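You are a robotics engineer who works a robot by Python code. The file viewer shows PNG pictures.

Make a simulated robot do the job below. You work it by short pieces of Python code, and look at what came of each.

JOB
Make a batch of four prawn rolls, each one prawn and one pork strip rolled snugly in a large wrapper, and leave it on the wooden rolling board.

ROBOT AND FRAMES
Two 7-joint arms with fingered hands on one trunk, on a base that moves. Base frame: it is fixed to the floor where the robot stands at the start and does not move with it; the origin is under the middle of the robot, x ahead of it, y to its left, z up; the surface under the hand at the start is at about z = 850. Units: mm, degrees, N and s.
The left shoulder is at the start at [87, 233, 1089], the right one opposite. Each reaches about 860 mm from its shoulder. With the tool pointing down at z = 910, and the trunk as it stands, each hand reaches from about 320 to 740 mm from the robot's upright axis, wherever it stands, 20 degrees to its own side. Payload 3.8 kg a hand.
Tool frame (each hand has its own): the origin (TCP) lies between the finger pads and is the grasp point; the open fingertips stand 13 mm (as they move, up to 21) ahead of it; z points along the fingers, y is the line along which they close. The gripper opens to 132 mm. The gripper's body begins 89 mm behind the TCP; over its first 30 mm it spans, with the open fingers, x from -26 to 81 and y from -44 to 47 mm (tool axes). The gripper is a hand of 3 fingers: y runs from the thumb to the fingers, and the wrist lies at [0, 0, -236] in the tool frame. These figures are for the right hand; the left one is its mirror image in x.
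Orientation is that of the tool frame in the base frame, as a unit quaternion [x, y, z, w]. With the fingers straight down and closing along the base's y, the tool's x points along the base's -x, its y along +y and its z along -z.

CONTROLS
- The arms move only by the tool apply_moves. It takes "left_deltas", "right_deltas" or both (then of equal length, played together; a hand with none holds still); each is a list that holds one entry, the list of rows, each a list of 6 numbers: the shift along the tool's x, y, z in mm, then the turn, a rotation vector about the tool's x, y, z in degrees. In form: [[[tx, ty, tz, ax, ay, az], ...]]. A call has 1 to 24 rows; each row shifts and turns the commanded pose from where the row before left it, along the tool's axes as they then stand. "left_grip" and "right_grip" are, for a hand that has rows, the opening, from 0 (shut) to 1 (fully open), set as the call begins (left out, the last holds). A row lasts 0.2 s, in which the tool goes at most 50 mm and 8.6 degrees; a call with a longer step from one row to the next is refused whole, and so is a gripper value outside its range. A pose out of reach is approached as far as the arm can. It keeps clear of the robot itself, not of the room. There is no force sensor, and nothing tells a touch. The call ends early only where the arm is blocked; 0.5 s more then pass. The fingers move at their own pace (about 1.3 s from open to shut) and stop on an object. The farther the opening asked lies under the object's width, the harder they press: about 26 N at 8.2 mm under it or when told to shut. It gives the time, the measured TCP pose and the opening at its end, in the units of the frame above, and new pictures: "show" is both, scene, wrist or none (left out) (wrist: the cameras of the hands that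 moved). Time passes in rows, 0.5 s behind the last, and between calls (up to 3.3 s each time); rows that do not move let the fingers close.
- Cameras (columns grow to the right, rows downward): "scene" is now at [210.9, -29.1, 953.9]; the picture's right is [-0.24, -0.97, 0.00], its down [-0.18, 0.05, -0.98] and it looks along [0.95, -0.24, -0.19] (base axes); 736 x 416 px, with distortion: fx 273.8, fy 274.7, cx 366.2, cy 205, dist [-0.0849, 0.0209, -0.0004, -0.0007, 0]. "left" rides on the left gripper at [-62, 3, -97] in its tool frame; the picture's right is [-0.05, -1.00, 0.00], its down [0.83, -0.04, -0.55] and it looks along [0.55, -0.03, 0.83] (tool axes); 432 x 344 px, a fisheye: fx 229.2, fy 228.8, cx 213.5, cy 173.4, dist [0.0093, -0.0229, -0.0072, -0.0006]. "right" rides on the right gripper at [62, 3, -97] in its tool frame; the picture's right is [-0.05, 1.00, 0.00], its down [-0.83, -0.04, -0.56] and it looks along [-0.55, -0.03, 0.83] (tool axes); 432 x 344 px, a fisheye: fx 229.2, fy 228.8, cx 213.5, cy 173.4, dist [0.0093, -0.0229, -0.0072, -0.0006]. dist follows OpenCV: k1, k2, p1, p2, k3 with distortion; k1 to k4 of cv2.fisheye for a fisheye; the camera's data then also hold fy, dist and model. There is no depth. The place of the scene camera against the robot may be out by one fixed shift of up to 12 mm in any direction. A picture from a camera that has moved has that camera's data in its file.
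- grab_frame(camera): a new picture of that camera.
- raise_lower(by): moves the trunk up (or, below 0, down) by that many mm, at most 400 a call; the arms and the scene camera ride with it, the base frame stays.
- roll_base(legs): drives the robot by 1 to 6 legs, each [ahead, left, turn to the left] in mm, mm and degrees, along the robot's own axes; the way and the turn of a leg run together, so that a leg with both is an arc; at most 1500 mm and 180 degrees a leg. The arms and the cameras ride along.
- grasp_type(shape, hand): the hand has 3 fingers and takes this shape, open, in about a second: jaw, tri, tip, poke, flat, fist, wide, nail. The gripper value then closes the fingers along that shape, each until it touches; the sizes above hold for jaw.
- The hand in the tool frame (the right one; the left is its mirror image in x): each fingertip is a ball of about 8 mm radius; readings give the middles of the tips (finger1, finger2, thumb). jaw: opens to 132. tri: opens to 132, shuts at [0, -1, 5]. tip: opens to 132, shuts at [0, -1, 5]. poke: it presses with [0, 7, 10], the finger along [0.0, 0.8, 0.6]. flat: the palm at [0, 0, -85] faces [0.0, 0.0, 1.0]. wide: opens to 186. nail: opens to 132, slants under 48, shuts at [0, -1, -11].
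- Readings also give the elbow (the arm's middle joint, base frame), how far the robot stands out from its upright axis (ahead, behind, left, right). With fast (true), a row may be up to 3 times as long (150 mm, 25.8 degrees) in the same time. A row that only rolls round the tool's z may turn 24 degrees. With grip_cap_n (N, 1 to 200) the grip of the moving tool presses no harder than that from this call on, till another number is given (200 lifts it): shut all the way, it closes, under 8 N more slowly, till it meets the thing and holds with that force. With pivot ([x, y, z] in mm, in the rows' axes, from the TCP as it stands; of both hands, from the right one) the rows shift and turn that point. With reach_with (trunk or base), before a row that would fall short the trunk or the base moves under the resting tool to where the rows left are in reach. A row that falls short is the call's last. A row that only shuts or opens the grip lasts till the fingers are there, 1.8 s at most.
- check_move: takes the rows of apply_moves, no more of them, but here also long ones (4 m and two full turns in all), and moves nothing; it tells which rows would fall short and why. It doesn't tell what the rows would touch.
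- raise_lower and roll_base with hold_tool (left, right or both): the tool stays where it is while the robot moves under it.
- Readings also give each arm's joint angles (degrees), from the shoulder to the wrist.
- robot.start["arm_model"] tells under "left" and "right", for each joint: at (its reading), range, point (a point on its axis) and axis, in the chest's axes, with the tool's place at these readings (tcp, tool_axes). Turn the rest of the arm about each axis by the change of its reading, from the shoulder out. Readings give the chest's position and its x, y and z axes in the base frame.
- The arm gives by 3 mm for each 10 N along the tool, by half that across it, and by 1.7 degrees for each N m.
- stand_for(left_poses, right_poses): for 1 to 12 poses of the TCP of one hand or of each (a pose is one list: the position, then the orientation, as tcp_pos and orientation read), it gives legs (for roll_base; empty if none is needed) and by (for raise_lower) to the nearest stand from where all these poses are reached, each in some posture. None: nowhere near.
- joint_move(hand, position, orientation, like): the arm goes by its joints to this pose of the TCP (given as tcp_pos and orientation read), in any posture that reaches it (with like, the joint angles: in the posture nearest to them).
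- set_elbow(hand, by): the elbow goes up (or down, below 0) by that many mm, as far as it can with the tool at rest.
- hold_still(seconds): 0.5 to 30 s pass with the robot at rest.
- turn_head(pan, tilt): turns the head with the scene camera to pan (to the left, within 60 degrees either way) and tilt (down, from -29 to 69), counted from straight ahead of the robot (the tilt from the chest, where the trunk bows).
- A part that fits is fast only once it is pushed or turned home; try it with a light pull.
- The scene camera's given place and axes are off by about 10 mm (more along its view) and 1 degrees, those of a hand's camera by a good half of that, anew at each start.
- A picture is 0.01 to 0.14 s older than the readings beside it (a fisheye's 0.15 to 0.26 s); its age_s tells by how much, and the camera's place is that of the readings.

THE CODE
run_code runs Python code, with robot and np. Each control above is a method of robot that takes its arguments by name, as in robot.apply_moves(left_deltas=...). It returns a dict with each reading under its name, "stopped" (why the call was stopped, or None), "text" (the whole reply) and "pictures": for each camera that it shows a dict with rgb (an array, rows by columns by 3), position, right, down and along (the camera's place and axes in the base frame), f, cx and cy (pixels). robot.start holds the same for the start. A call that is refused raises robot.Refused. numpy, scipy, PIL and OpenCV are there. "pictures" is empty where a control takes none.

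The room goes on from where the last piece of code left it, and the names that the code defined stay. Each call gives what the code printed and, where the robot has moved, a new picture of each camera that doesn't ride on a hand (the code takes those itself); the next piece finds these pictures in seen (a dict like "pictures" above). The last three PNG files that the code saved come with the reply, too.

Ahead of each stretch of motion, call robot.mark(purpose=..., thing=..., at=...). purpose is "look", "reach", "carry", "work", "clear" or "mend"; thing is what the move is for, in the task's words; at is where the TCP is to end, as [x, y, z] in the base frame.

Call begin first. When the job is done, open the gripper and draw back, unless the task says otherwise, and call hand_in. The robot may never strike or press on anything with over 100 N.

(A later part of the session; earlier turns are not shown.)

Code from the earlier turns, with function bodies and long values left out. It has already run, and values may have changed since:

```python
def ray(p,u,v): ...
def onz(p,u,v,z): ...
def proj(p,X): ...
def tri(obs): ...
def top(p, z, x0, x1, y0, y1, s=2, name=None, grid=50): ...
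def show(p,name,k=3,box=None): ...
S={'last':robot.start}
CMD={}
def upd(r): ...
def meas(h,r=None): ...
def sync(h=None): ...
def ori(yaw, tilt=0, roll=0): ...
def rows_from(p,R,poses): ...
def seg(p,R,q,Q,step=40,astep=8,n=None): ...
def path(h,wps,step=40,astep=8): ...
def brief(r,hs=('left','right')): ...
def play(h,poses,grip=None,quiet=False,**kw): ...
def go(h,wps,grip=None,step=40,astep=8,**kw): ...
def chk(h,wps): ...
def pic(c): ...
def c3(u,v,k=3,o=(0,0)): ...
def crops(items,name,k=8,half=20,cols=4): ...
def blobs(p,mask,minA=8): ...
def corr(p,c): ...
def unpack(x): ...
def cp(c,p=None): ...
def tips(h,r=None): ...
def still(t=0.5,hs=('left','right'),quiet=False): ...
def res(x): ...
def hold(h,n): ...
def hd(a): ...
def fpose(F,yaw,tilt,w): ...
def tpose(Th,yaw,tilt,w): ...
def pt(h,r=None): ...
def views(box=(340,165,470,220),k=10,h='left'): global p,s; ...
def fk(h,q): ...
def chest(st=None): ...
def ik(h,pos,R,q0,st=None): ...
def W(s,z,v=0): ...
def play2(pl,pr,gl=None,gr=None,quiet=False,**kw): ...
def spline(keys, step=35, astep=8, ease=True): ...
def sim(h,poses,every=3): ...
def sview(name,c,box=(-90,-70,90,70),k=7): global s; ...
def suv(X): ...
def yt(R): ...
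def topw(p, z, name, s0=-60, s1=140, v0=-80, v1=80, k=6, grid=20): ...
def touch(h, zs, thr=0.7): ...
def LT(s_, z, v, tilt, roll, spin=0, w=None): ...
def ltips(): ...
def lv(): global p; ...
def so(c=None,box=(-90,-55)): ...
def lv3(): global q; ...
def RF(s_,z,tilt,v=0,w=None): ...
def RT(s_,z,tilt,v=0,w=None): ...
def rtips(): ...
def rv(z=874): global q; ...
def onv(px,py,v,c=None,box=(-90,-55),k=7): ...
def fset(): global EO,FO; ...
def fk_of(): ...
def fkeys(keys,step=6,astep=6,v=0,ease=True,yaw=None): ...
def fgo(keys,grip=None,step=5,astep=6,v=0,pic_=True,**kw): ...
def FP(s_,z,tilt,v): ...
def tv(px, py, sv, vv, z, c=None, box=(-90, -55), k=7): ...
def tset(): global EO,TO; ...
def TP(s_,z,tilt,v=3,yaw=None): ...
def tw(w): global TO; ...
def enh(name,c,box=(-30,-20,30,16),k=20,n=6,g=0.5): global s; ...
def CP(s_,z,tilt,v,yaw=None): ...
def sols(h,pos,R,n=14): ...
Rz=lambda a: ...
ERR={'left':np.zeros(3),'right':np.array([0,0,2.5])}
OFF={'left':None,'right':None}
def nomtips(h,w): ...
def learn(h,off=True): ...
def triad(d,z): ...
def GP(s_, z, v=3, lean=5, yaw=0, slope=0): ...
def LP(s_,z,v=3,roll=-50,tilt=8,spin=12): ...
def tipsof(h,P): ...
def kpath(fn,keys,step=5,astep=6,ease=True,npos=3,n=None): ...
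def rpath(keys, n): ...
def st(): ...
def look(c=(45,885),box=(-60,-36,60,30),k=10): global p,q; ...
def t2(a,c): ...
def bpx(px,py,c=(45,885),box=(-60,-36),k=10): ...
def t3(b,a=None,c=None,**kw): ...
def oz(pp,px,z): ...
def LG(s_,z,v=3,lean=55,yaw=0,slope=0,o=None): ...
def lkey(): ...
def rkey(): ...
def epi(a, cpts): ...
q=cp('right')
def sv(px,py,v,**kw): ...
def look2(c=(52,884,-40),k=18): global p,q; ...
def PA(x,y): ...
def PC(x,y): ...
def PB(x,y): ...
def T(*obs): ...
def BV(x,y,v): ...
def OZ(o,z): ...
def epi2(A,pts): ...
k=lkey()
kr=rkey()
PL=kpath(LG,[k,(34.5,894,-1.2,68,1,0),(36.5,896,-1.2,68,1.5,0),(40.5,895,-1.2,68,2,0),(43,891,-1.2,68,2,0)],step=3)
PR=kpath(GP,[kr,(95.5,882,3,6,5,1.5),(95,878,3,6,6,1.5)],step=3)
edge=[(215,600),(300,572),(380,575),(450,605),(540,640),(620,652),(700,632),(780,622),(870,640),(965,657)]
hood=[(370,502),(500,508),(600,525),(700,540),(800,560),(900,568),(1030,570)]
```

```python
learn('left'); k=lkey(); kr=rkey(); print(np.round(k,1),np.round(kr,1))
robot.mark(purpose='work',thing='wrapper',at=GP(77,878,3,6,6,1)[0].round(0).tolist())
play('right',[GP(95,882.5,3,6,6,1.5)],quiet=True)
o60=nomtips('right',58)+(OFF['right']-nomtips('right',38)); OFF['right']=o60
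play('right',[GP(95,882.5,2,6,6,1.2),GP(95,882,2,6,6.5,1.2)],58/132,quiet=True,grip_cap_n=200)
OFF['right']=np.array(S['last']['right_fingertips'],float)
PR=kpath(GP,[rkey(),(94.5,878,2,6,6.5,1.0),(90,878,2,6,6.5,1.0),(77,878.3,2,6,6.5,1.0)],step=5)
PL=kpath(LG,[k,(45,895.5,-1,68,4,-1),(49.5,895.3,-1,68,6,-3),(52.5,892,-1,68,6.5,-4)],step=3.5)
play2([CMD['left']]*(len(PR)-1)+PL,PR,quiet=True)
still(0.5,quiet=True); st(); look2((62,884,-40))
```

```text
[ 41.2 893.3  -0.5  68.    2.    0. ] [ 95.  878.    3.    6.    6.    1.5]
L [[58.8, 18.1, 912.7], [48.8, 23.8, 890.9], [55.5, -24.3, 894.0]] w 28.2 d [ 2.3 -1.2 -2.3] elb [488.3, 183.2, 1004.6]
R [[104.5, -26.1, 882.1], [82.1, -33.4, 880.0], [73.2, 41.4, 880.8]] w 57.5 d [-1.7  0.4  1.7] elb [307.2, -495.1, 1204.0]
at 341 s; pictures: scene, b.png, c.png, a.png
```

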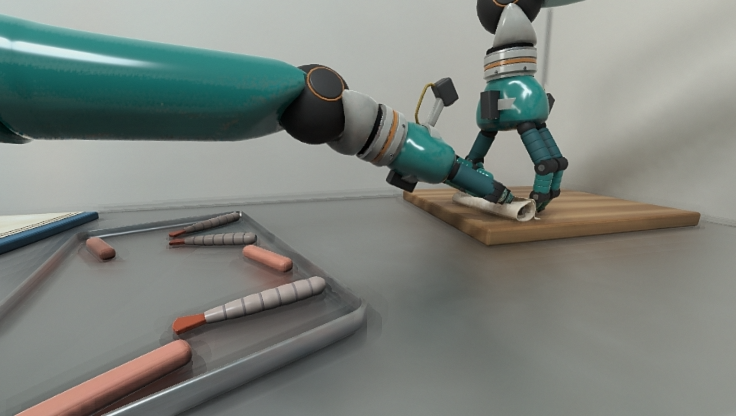

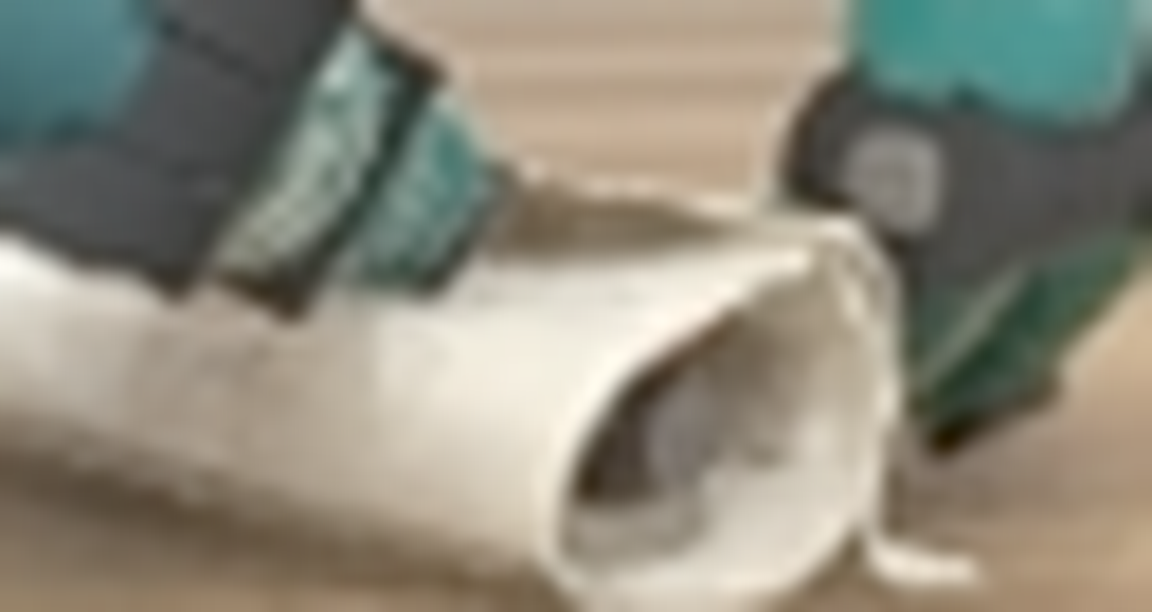

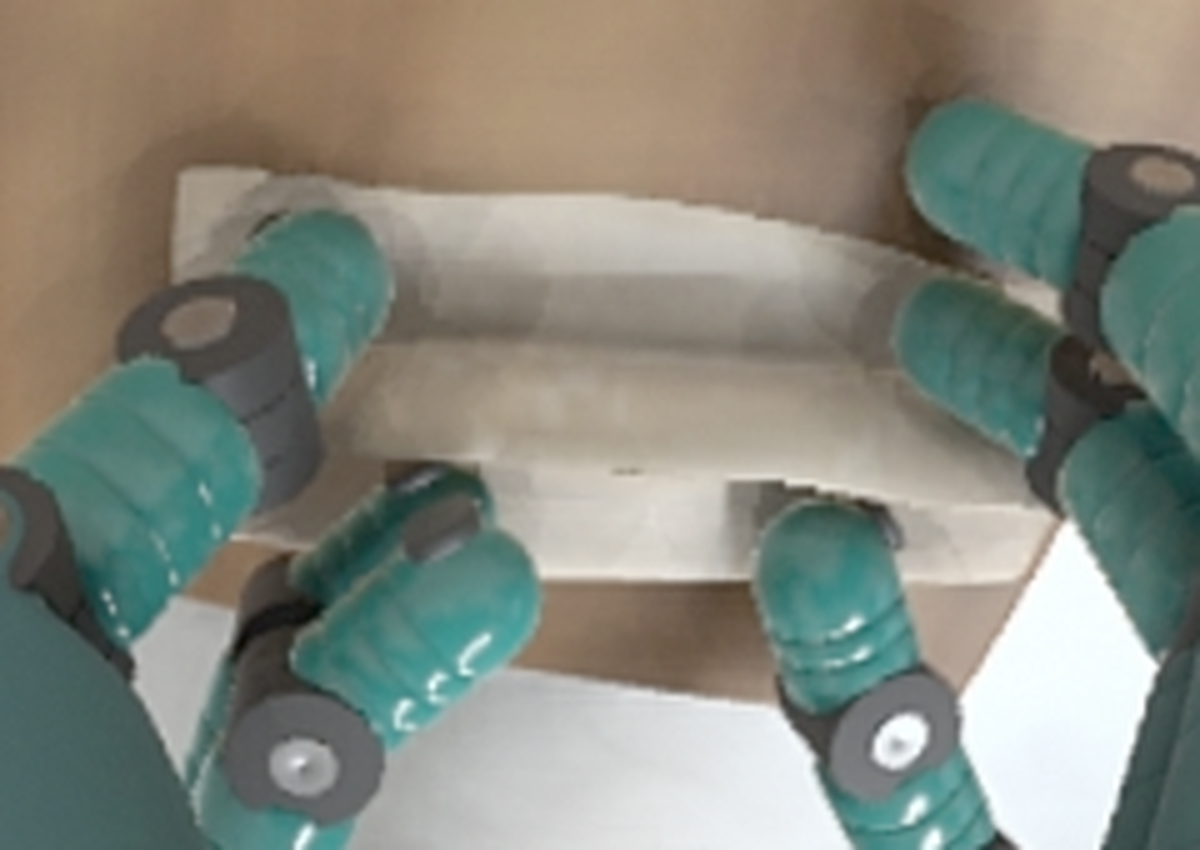

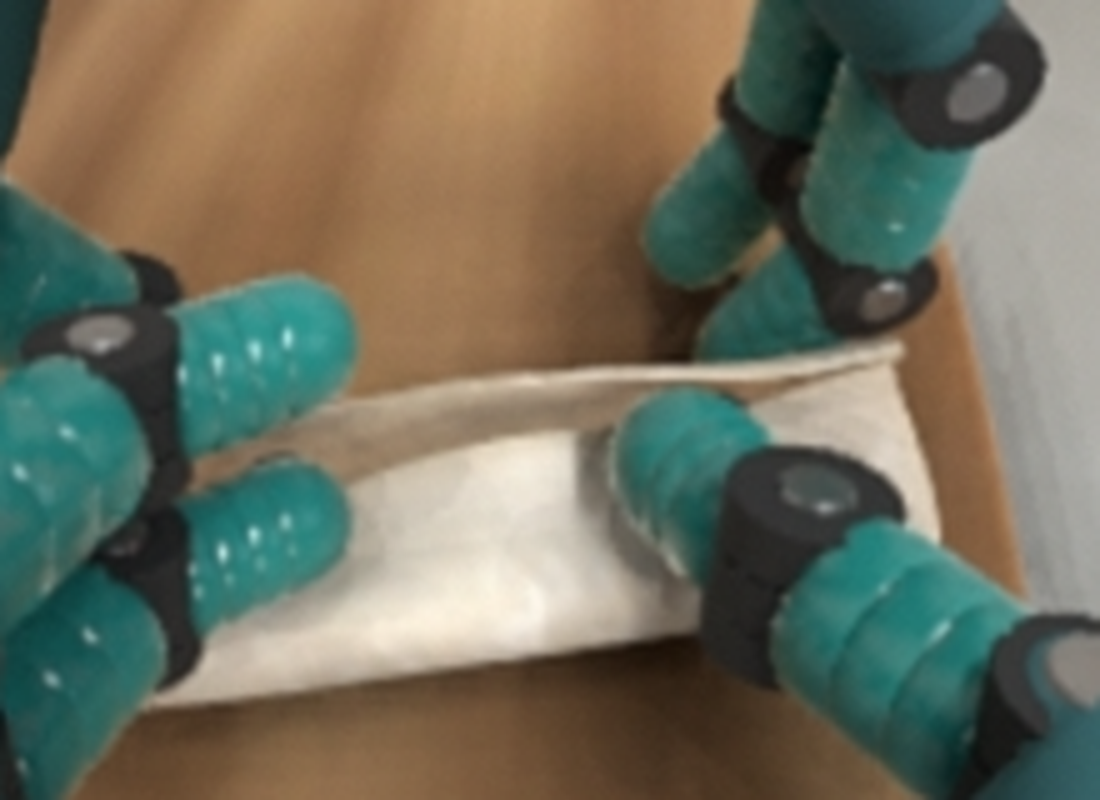

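```python
k=lkey(); kr=rkey(); print(np.round(k,1),np.round(kr,1))
PR=kpath(GP,[kr,(75.5,882.5,2,6,7,0),(72,887.5,2,6,8,-2.5),(68.5,890,2,6,8,-3.5)],step=3.5)
PL=kpath(LG,[k,(k[0]+1.5,k[1]+1,k[2],68,6,-4)],n=len(PR))
robot.mark(purpose='work',thing='wrapper',at=PR[-1][0].round(0).tolist())
play2(PL,PR,quiet=True)
still(0.5,quiet=True); st(); look2((62,884,-40))
```

```text
[ 52.5 892.   -1.   68.    6.5  -4. ] [ 77.  878.3   2.    6.    6.5   1. ]
L [[61.8, 16.5, 912.1], [52.2, 20.9, 889.9], [58.0, -25.9, 893.5]] w 28.3 d [ 4.1 -0.2 -0.8] elb [489.0, 181.0, 1000.4]
R [[97.3, -26.2, 895.8], [75.2, -34.3, 894.1], [64.5, 40.2, 891.1]] w 58.8 d [-0.6  0.8  2. ] elb [320.5, -483.5, 1206.4]
at 344 s; pictures: scene, b.png, c.png, a.png
```

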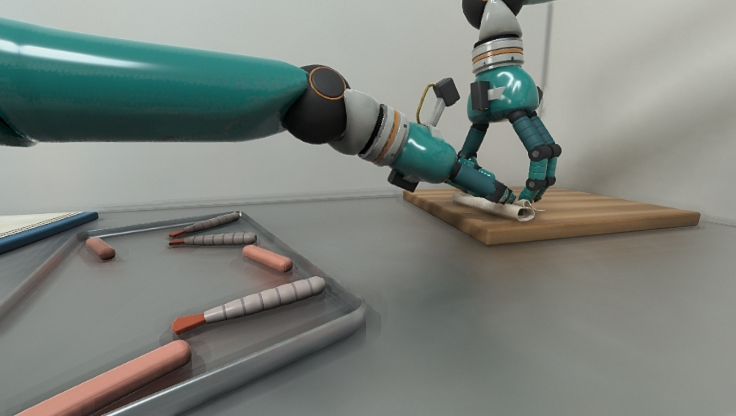

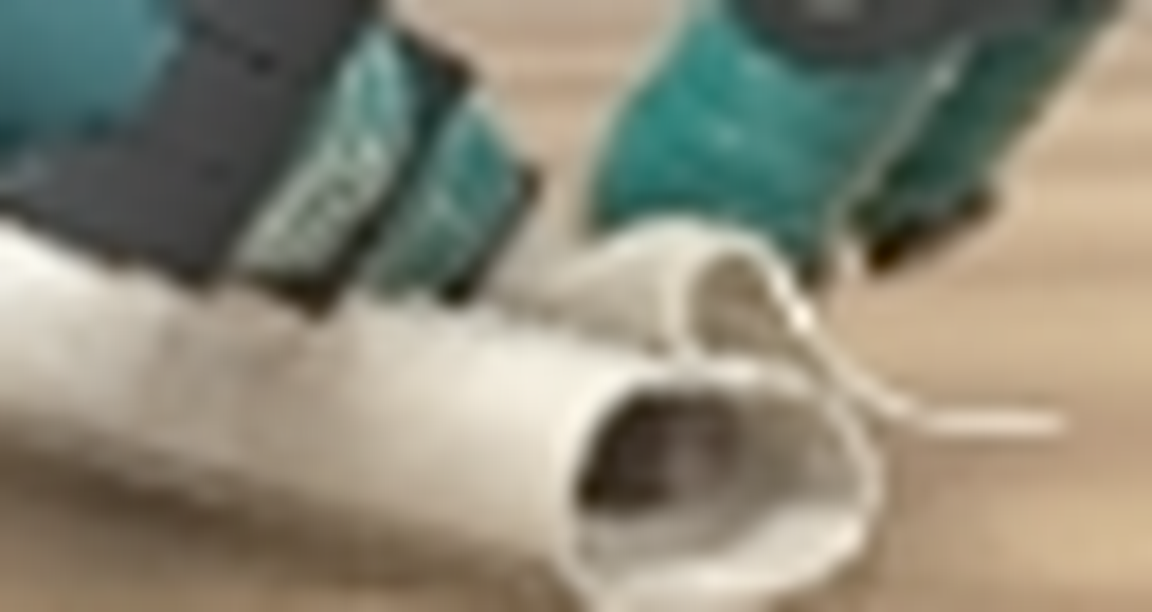

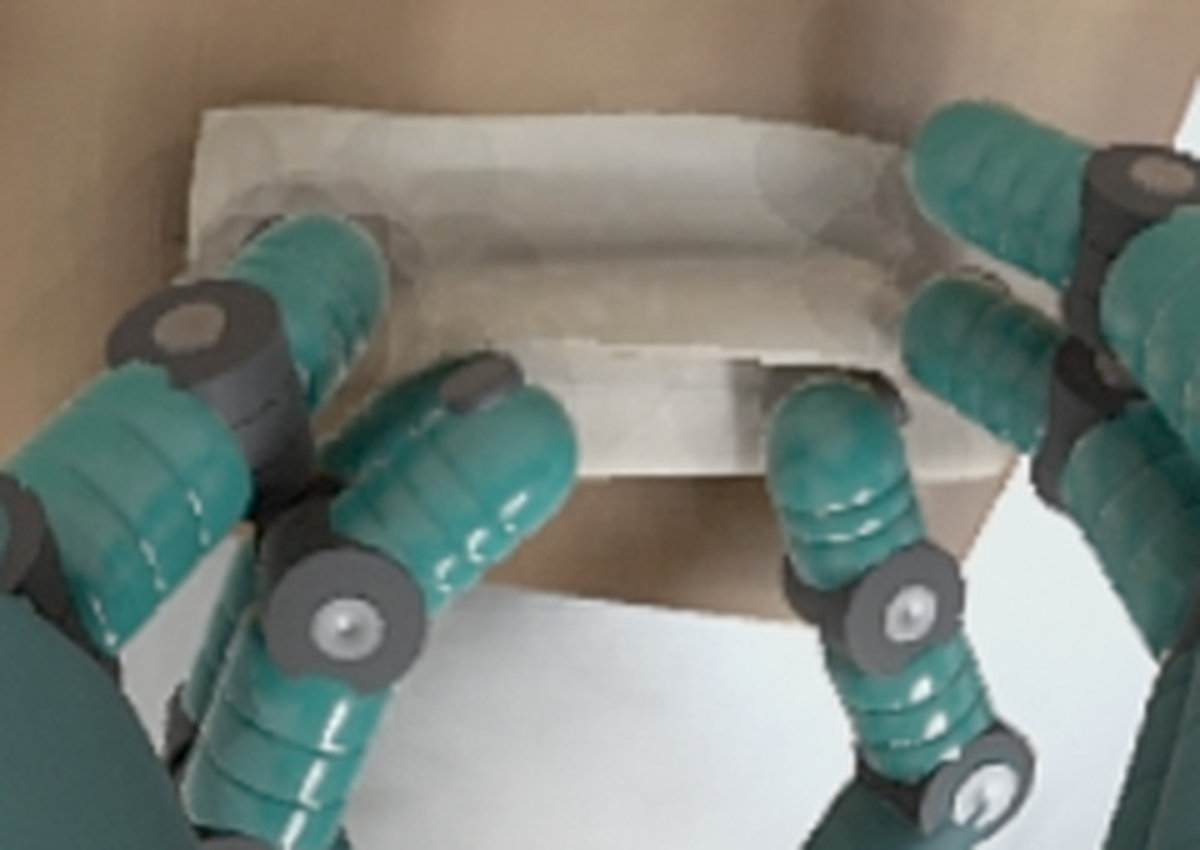

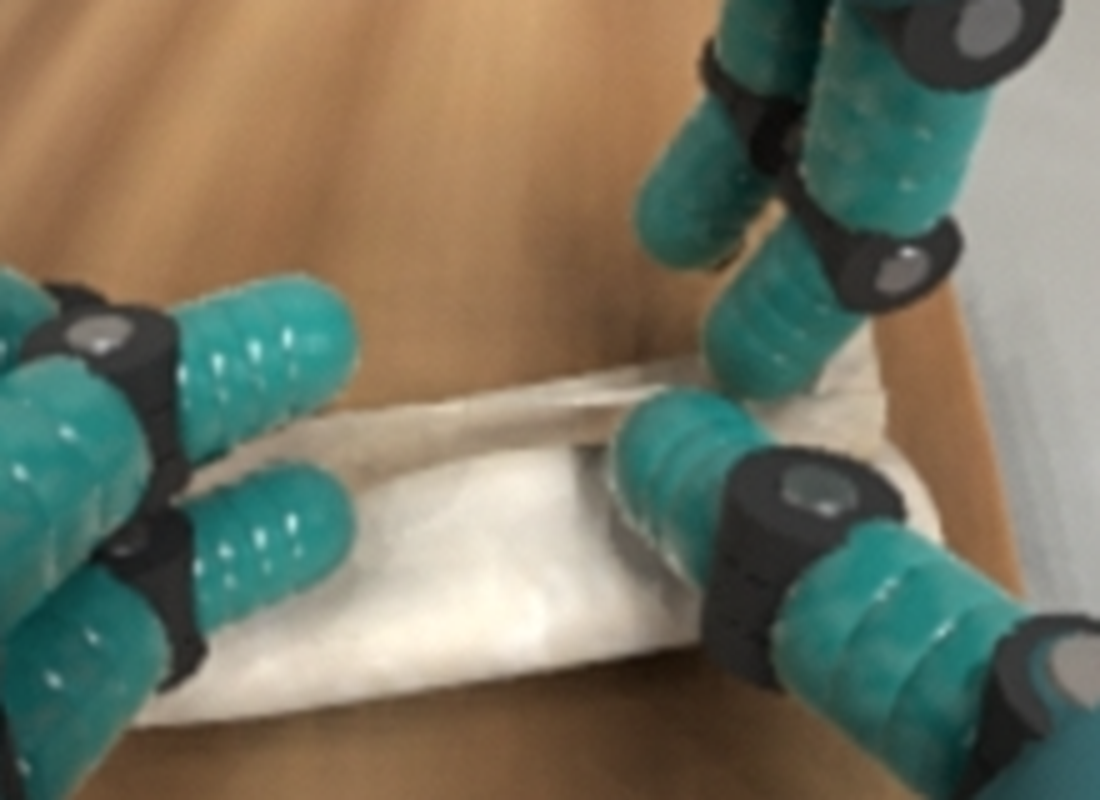

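```python
learn('left'); k=lkey(); kr=rkey(); print(np.round(k,1),np.round(kr,1))
PR=kpath(GP,[kr,(64.5,888.5,2,6,11.5,-6)],n=3)
PL=[CMD['left']]*2+kpath(LG,[k,(k[0],897,k[2],68,7,-3),(47,901,-2,68,8,-1),(33,899,-3,68,9,0),(25,890,-3,68,10,0),(25,882,-3,68,10,0)],step=8)
robot.mark(purpose='work',thing='wrapper',at=PL[-1][0].round(0).tolist())
play2(PL,PR,quiet=True)
still(0.5,quiet=True); st(); look2((62,884,-40))
```

```text
[ 55.1 891.7  -2.5  68.    7.2  -4.2] [ 68.5 890.    2.    6.    8.   -3.5]
L [[31.3, 18.1, 902.5], [21.3, 23.7, 880.7], [29.4, -22.9, 880.8]] w 27.2 d [0.8 0.7 0.4] elb [490.8, 211.8, 1013.1]
R [[93.8, -23.9, 897.5], [72.2, -33.3, 895.9], [57.0, 39.9, 887.6]] w 57.3 d [-1.2 -0.4  0.5] elb [330.5, -475.2, 1203.8]
at 347 s; pictures: scene, b.png, c.png, a.png
```

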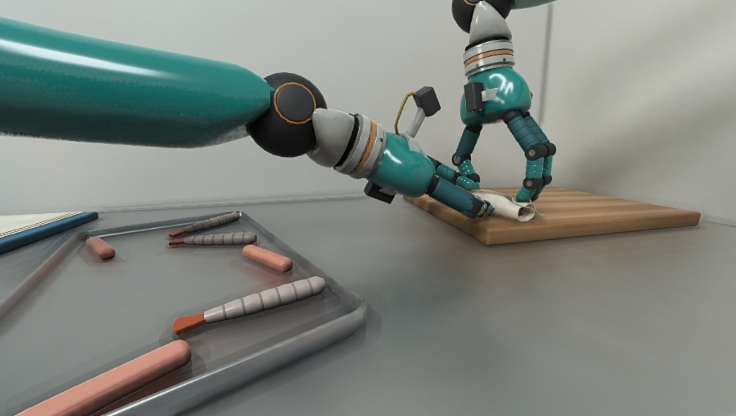

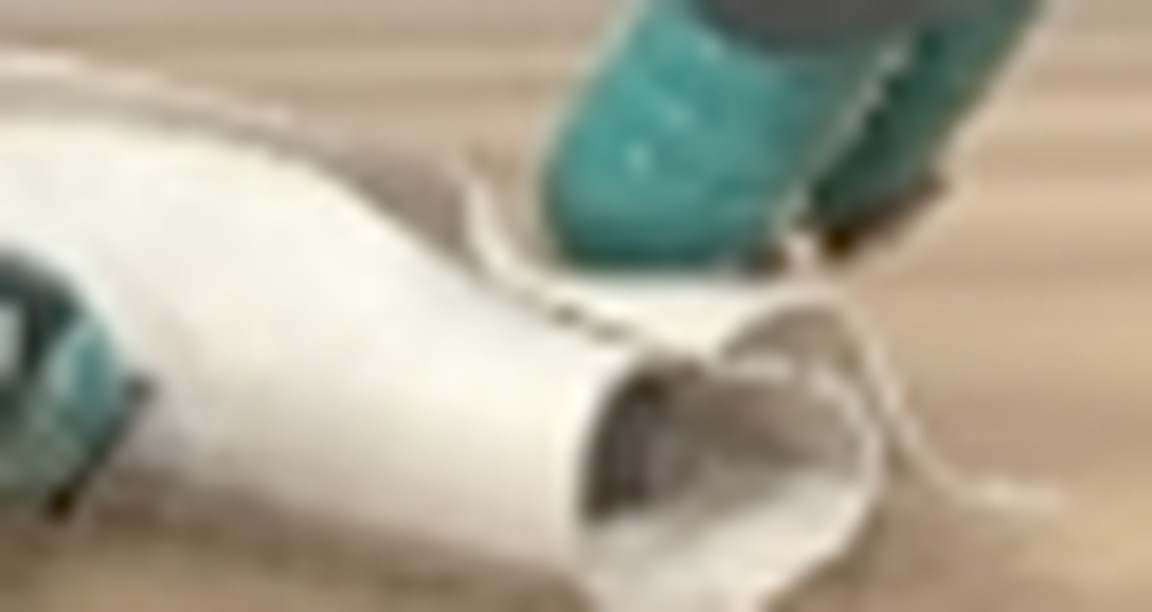

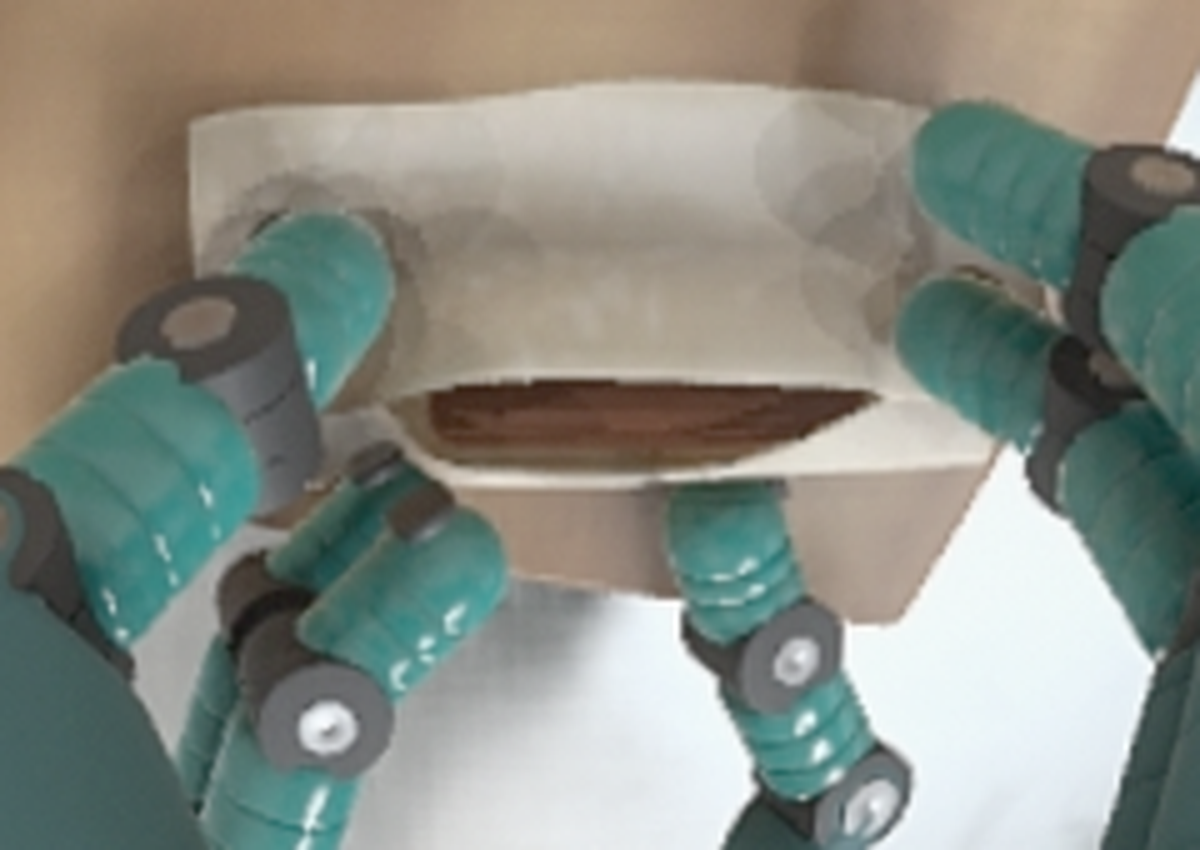

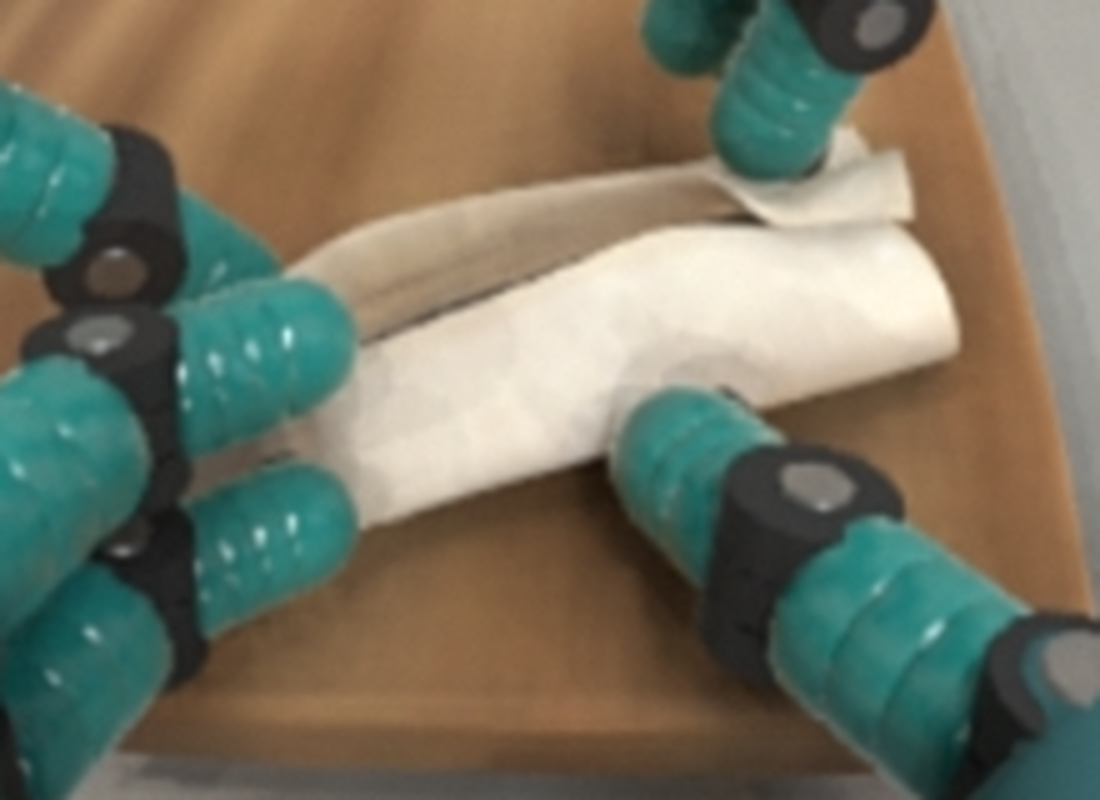

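```python
import inspect
st()
look()
```

```text
L [[31.3, 18.1, 902.5], [21.3, 23.7, 880.7], [29.4, -22.9, 880.8]] w 27.2 d [0.8 0.7 0.4] elb [490.8, 211.8, 1013.1]
R [[93.8, -23.9, 897.5], [72.2, -33.3, 895.9], [57.0, 39.9, 887.6]] w 57.3 d [-1.2 -0.4  0.5] elb [330.5, -475.2, 1203.8]
at 347 s; pictures: a.png, b.png, c.png
```

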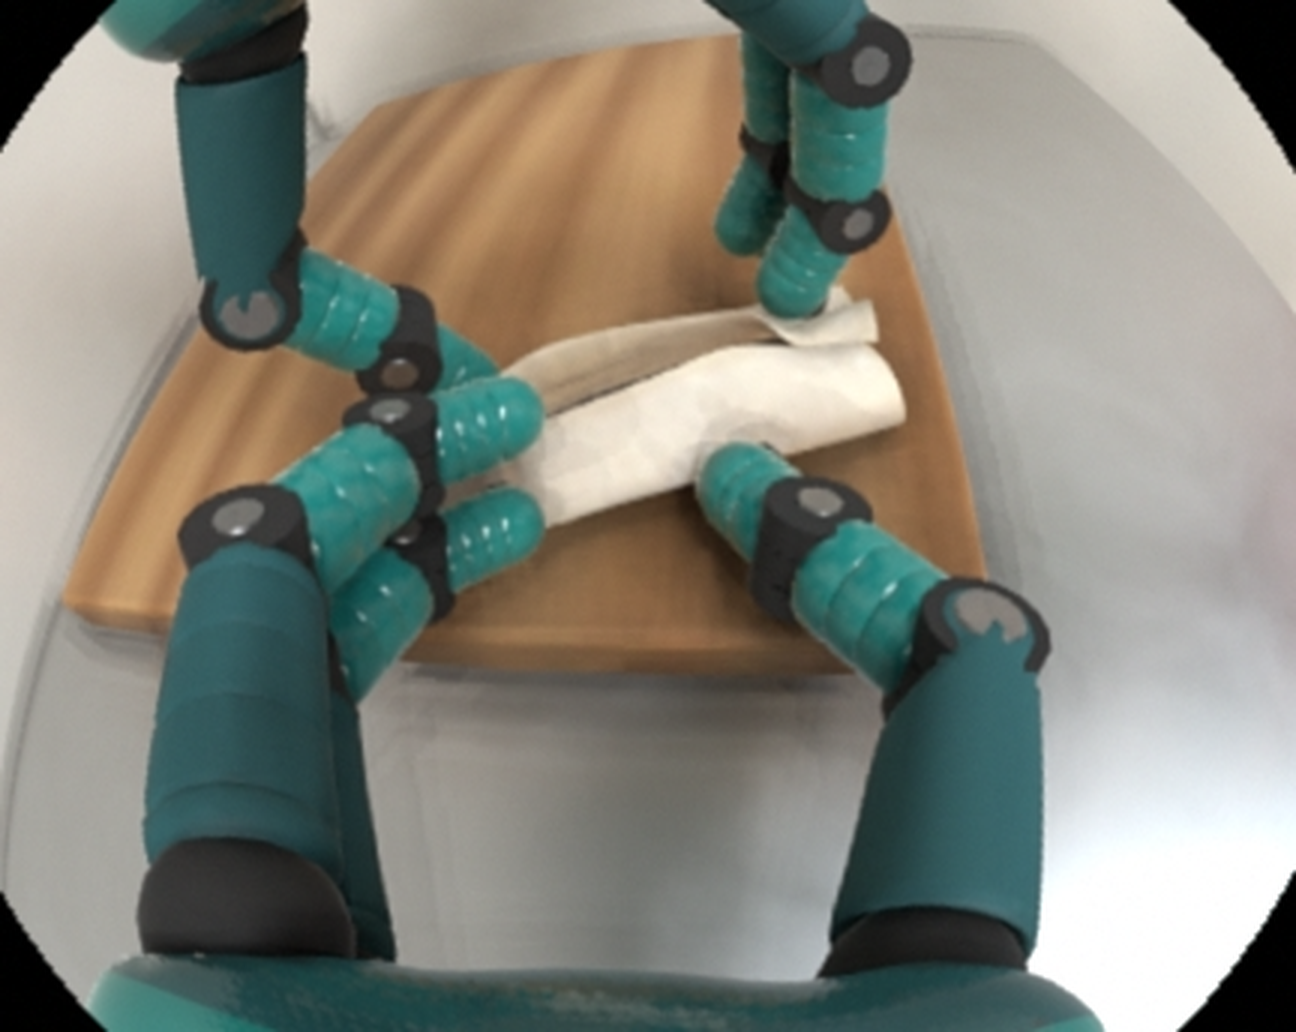

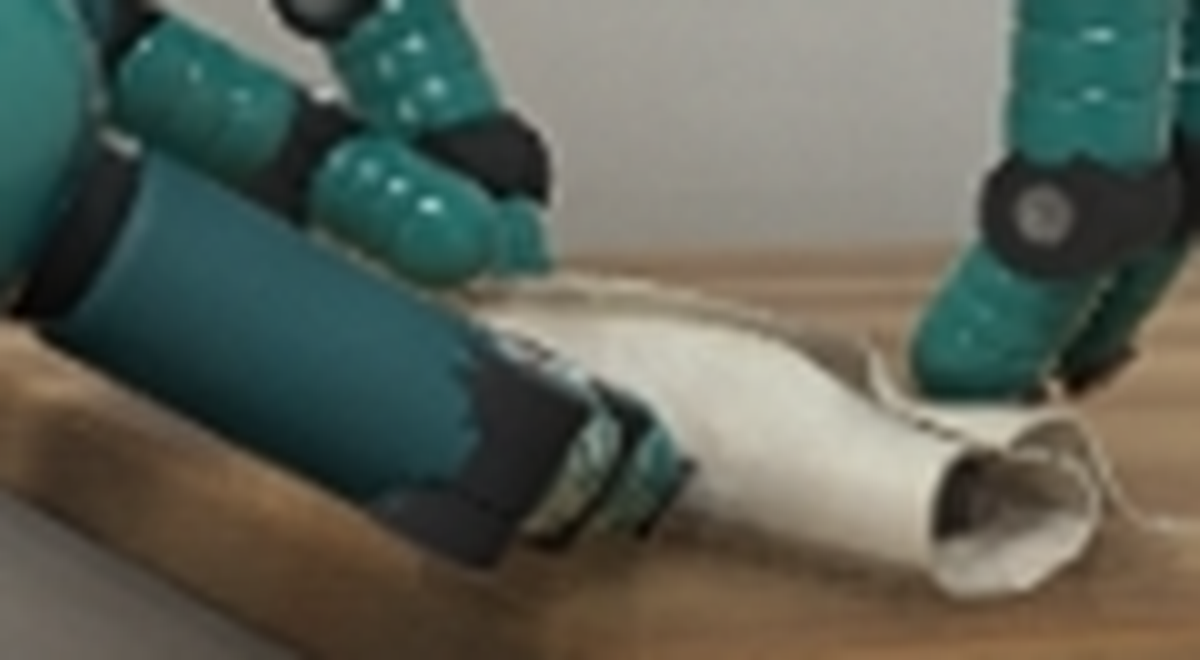

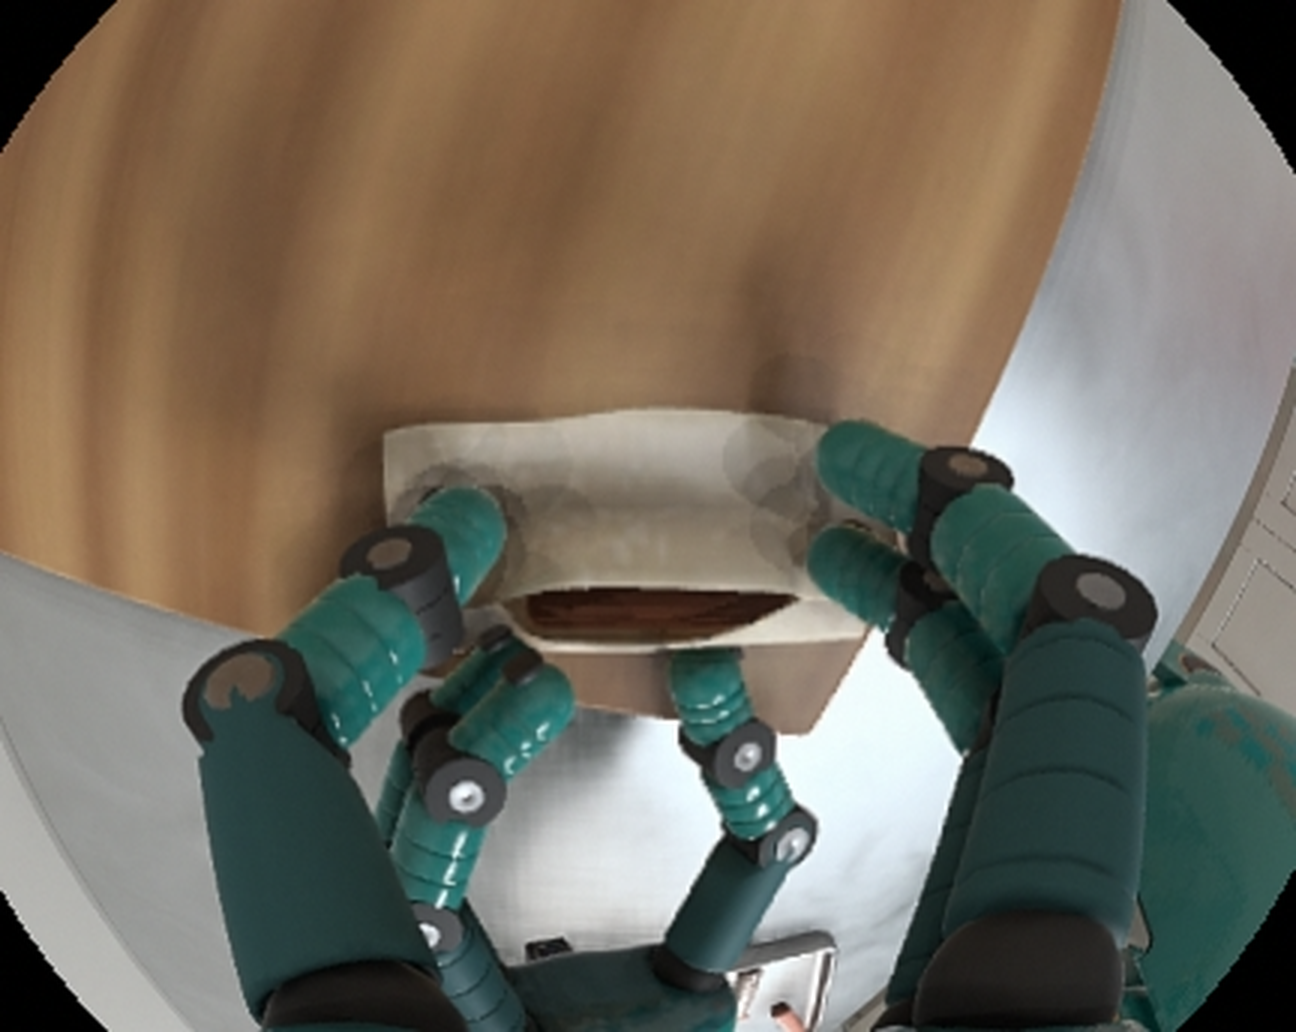

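```python
look2()
print(lkey(),rkey())
print(OFF, ERR)
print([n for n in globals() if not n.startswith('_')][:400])
```

```text
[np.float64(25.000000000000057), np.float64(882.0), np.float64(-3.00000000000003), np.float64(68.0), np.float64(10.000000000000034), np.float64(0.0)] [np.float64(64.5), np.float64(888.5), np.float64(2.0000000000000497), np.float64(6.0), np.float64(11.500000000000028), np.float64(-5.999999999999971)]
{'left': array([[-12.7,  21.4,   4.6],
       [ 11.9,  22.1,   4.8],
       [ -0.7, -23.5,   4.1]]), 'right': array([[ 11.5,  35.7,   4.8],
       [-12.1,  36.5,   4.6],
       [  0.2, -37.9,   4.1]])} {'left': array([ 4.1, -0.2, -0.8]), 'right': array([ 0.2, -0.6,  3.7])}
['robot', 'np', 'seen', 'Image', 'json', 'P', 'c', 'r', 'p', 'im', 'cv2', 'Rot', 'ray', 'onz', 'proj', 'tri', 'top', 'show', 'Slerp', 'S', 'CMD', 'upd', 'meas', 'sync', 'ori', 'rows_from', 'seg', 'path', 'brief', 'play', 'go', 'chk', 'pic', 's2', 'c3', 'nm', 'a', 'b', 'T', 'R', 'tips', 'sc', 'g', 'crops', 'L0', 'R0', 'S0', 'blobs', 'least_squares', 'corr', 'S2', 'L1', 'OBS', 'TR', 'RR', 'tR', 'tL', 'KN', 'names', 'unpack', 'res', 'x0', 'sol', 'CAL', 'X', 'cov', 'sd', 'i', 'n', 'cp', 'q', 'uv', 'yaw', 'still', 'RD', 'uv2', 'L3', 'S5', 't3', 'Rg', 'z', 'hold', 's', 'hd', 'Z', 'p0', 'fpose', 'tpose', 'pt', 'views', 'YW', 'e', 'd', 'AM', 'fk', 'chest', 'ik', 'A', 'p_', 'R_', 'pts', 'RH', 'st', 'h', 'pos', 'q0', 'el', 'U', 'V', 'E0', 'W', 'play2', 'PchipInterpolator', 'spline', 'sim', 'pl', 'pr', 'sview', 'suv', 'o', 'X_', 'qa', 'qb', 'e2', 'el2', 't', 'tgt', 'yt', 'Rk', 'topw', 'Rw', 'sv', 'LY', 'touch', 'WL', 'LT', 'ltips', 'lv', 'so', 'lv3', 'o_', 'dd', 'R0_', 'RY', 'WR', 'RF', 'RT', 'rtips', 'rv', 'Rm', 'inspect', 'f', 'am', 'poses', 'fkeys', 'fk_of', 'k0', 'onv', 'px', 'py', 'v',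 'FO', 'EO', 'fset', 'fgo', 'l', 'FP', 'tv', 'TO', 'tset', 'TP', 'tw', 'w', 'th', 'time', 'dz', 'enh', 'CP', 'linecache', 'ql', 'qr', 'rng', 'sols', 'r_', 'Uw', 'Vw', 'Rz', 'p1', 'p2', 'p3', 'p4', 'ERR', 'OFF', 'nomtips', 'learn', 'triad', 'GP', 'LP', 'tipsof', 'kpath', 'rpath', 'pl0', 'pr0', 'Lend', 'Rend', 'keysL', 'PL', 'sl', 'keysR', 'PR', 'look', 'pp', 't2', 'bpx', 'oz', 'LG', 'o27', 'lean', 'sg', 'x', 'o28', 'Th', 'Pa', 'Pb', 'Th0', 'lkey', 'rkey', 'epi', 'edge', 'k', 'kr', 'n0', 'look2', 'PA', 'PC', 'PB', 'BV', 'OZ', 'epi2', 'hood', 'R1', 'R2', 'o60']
at 347 s; pictures: b.png, c.png, a.png
```

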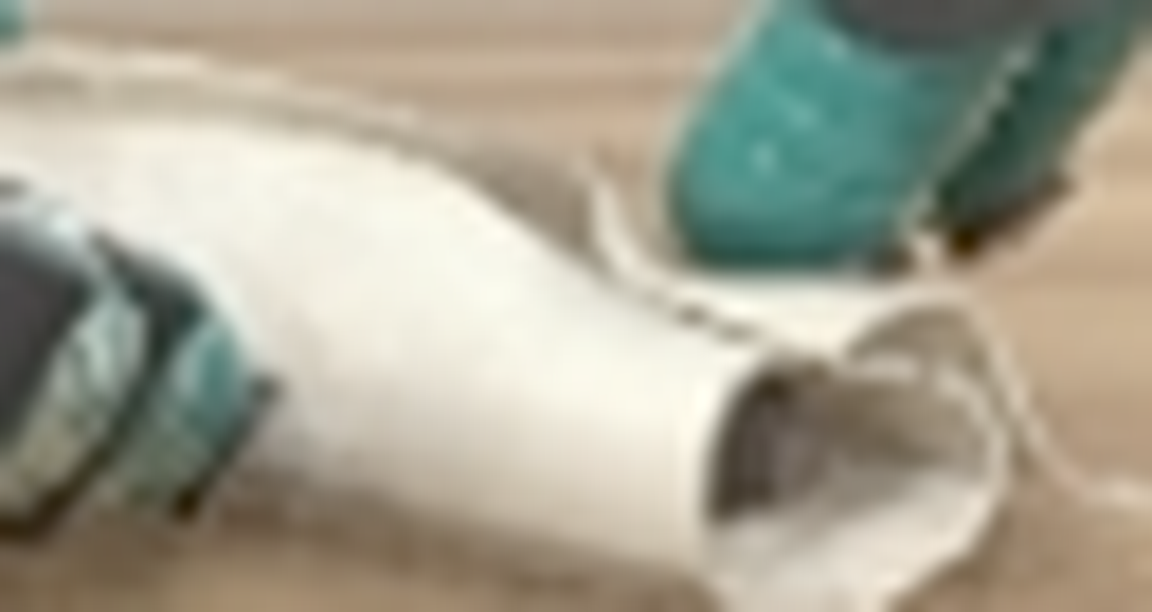

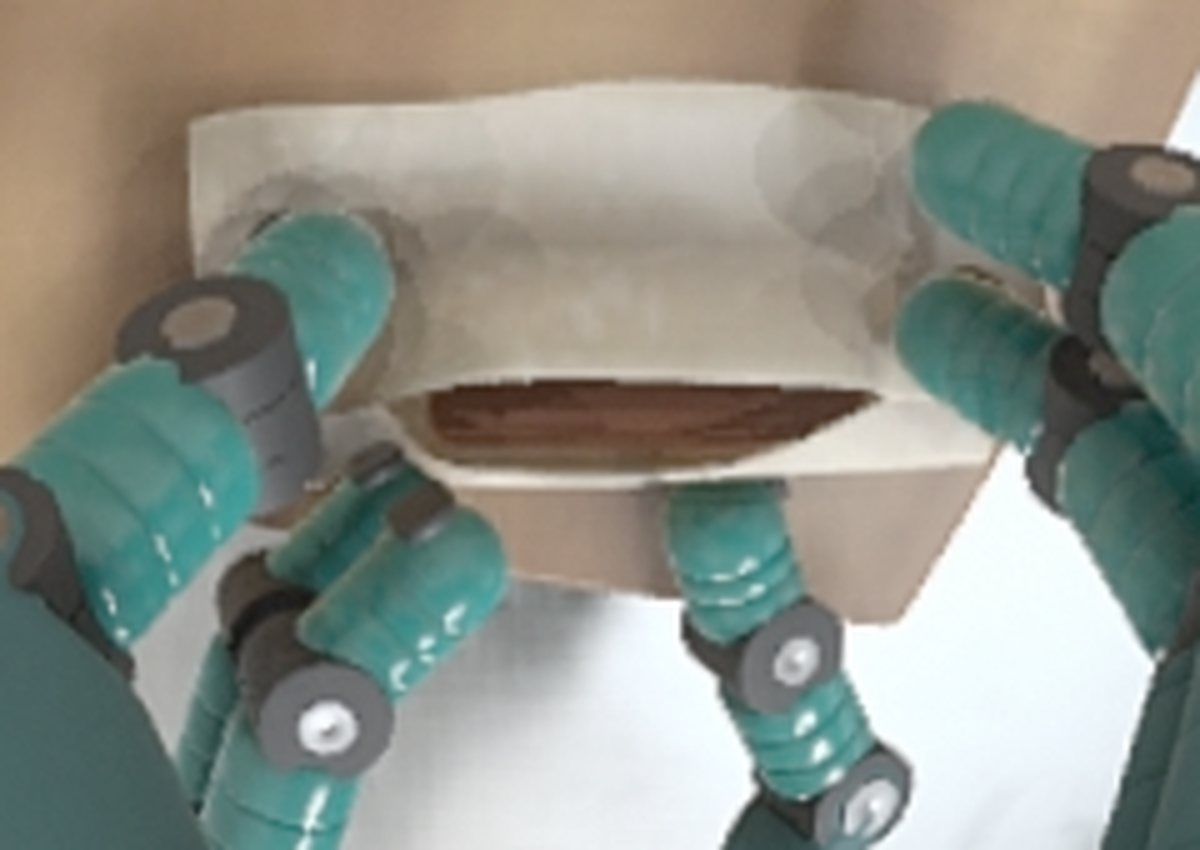

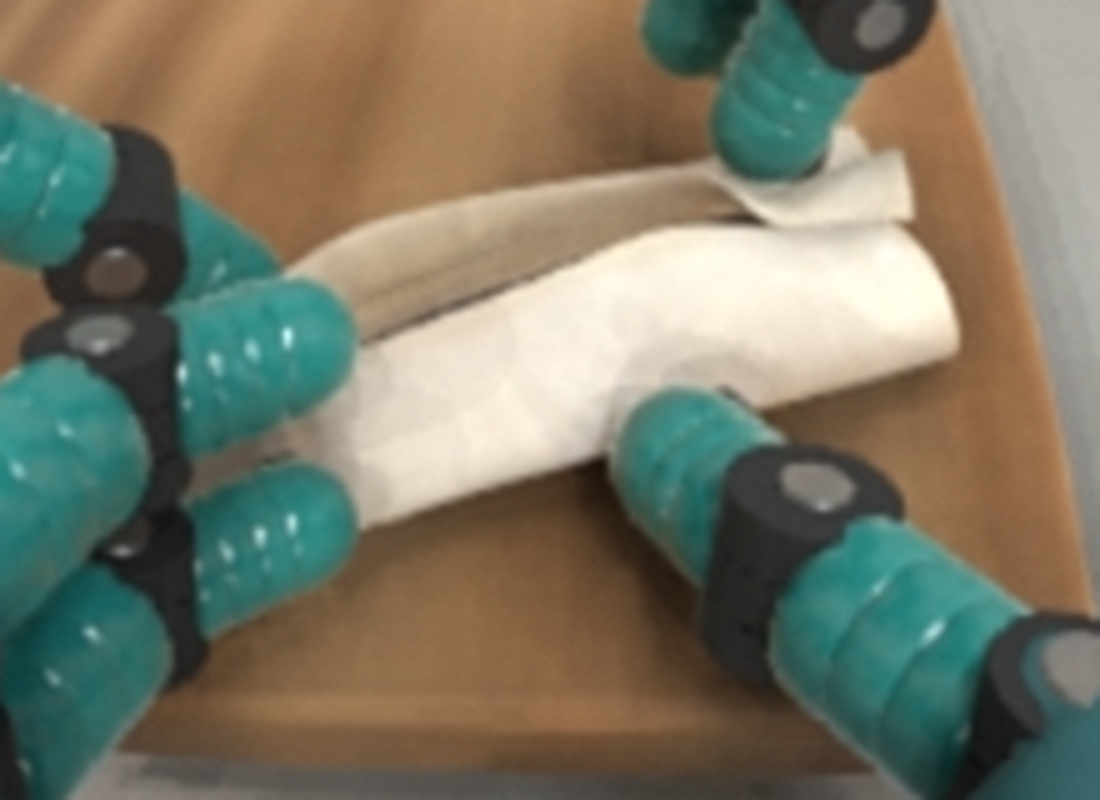

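```python
robot.mark(purpose='work',thing='wrapper flap over the prawn and pork',at=W(44,891,0).tolist())
o12=nomtips('left',12)
P_=[LG(24,884,-3,68,9,0,o=o12)]
play('left',rpath([CMD['left'],P_[0]],3),grip=12/132,quiet=True)
learn('left'); st(); print(OFF['left'],lkey())
k0=lkey()[:]
pl=kpath(LG,[k0,[28,886,0,68,9,0],[33,889.5,0,68,8,0],[39,891.5,0,68,8,0],[44,891,0,68,8,0]],step=4)
play('left',pl,quiet=True); st(); look2()
```

```text
L [[30.7, -1.5, 899.9], [20.0, 6.9, 879.4], [22.4, -4.2, 888.2]] w 7.9 d [1.5 1.2 1.7] elb [492.7, 211.9, 1011.0]
R [[93.7, -23.9, 897.4], [72.1, -33.3, 895.8], [56.9, 39.9, 887.5]] w 57.3 d [-1.2 -0.5  0.6] elb [330.5, -475.2, 1203.8]
[[-12.4   4.9   2.5]
 [ 12.1   5.6   2. ]
 [  0.1  -1.6  -1. ]] [np.float64(21.225349429385286), np.float64(883.8258261371273), np.float64(1.3490473274887642), np.float64(75.25), np.float64(11.944079953338942), np.float64(-37.86663931645739)]
L [[54.4, -8.0, 914.0], [43.7, 10.8, 904.4], [44.1, -15.0, 883.5]] w 11.0 d [ 2.1 -3.5 -5.8] elb [491.5, 194.3, 1016.4]
R [[93.2, -24.9, 896.3], [71.6, -34.3, 894.6], [56.6, 38.9, 886.5]] w 57.7 d [-0.3 -1.1  1.7] elb [331.8, -475.9, 1202.3]
at 351 s; pictures: scene, b.png, c.png, a.png
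```

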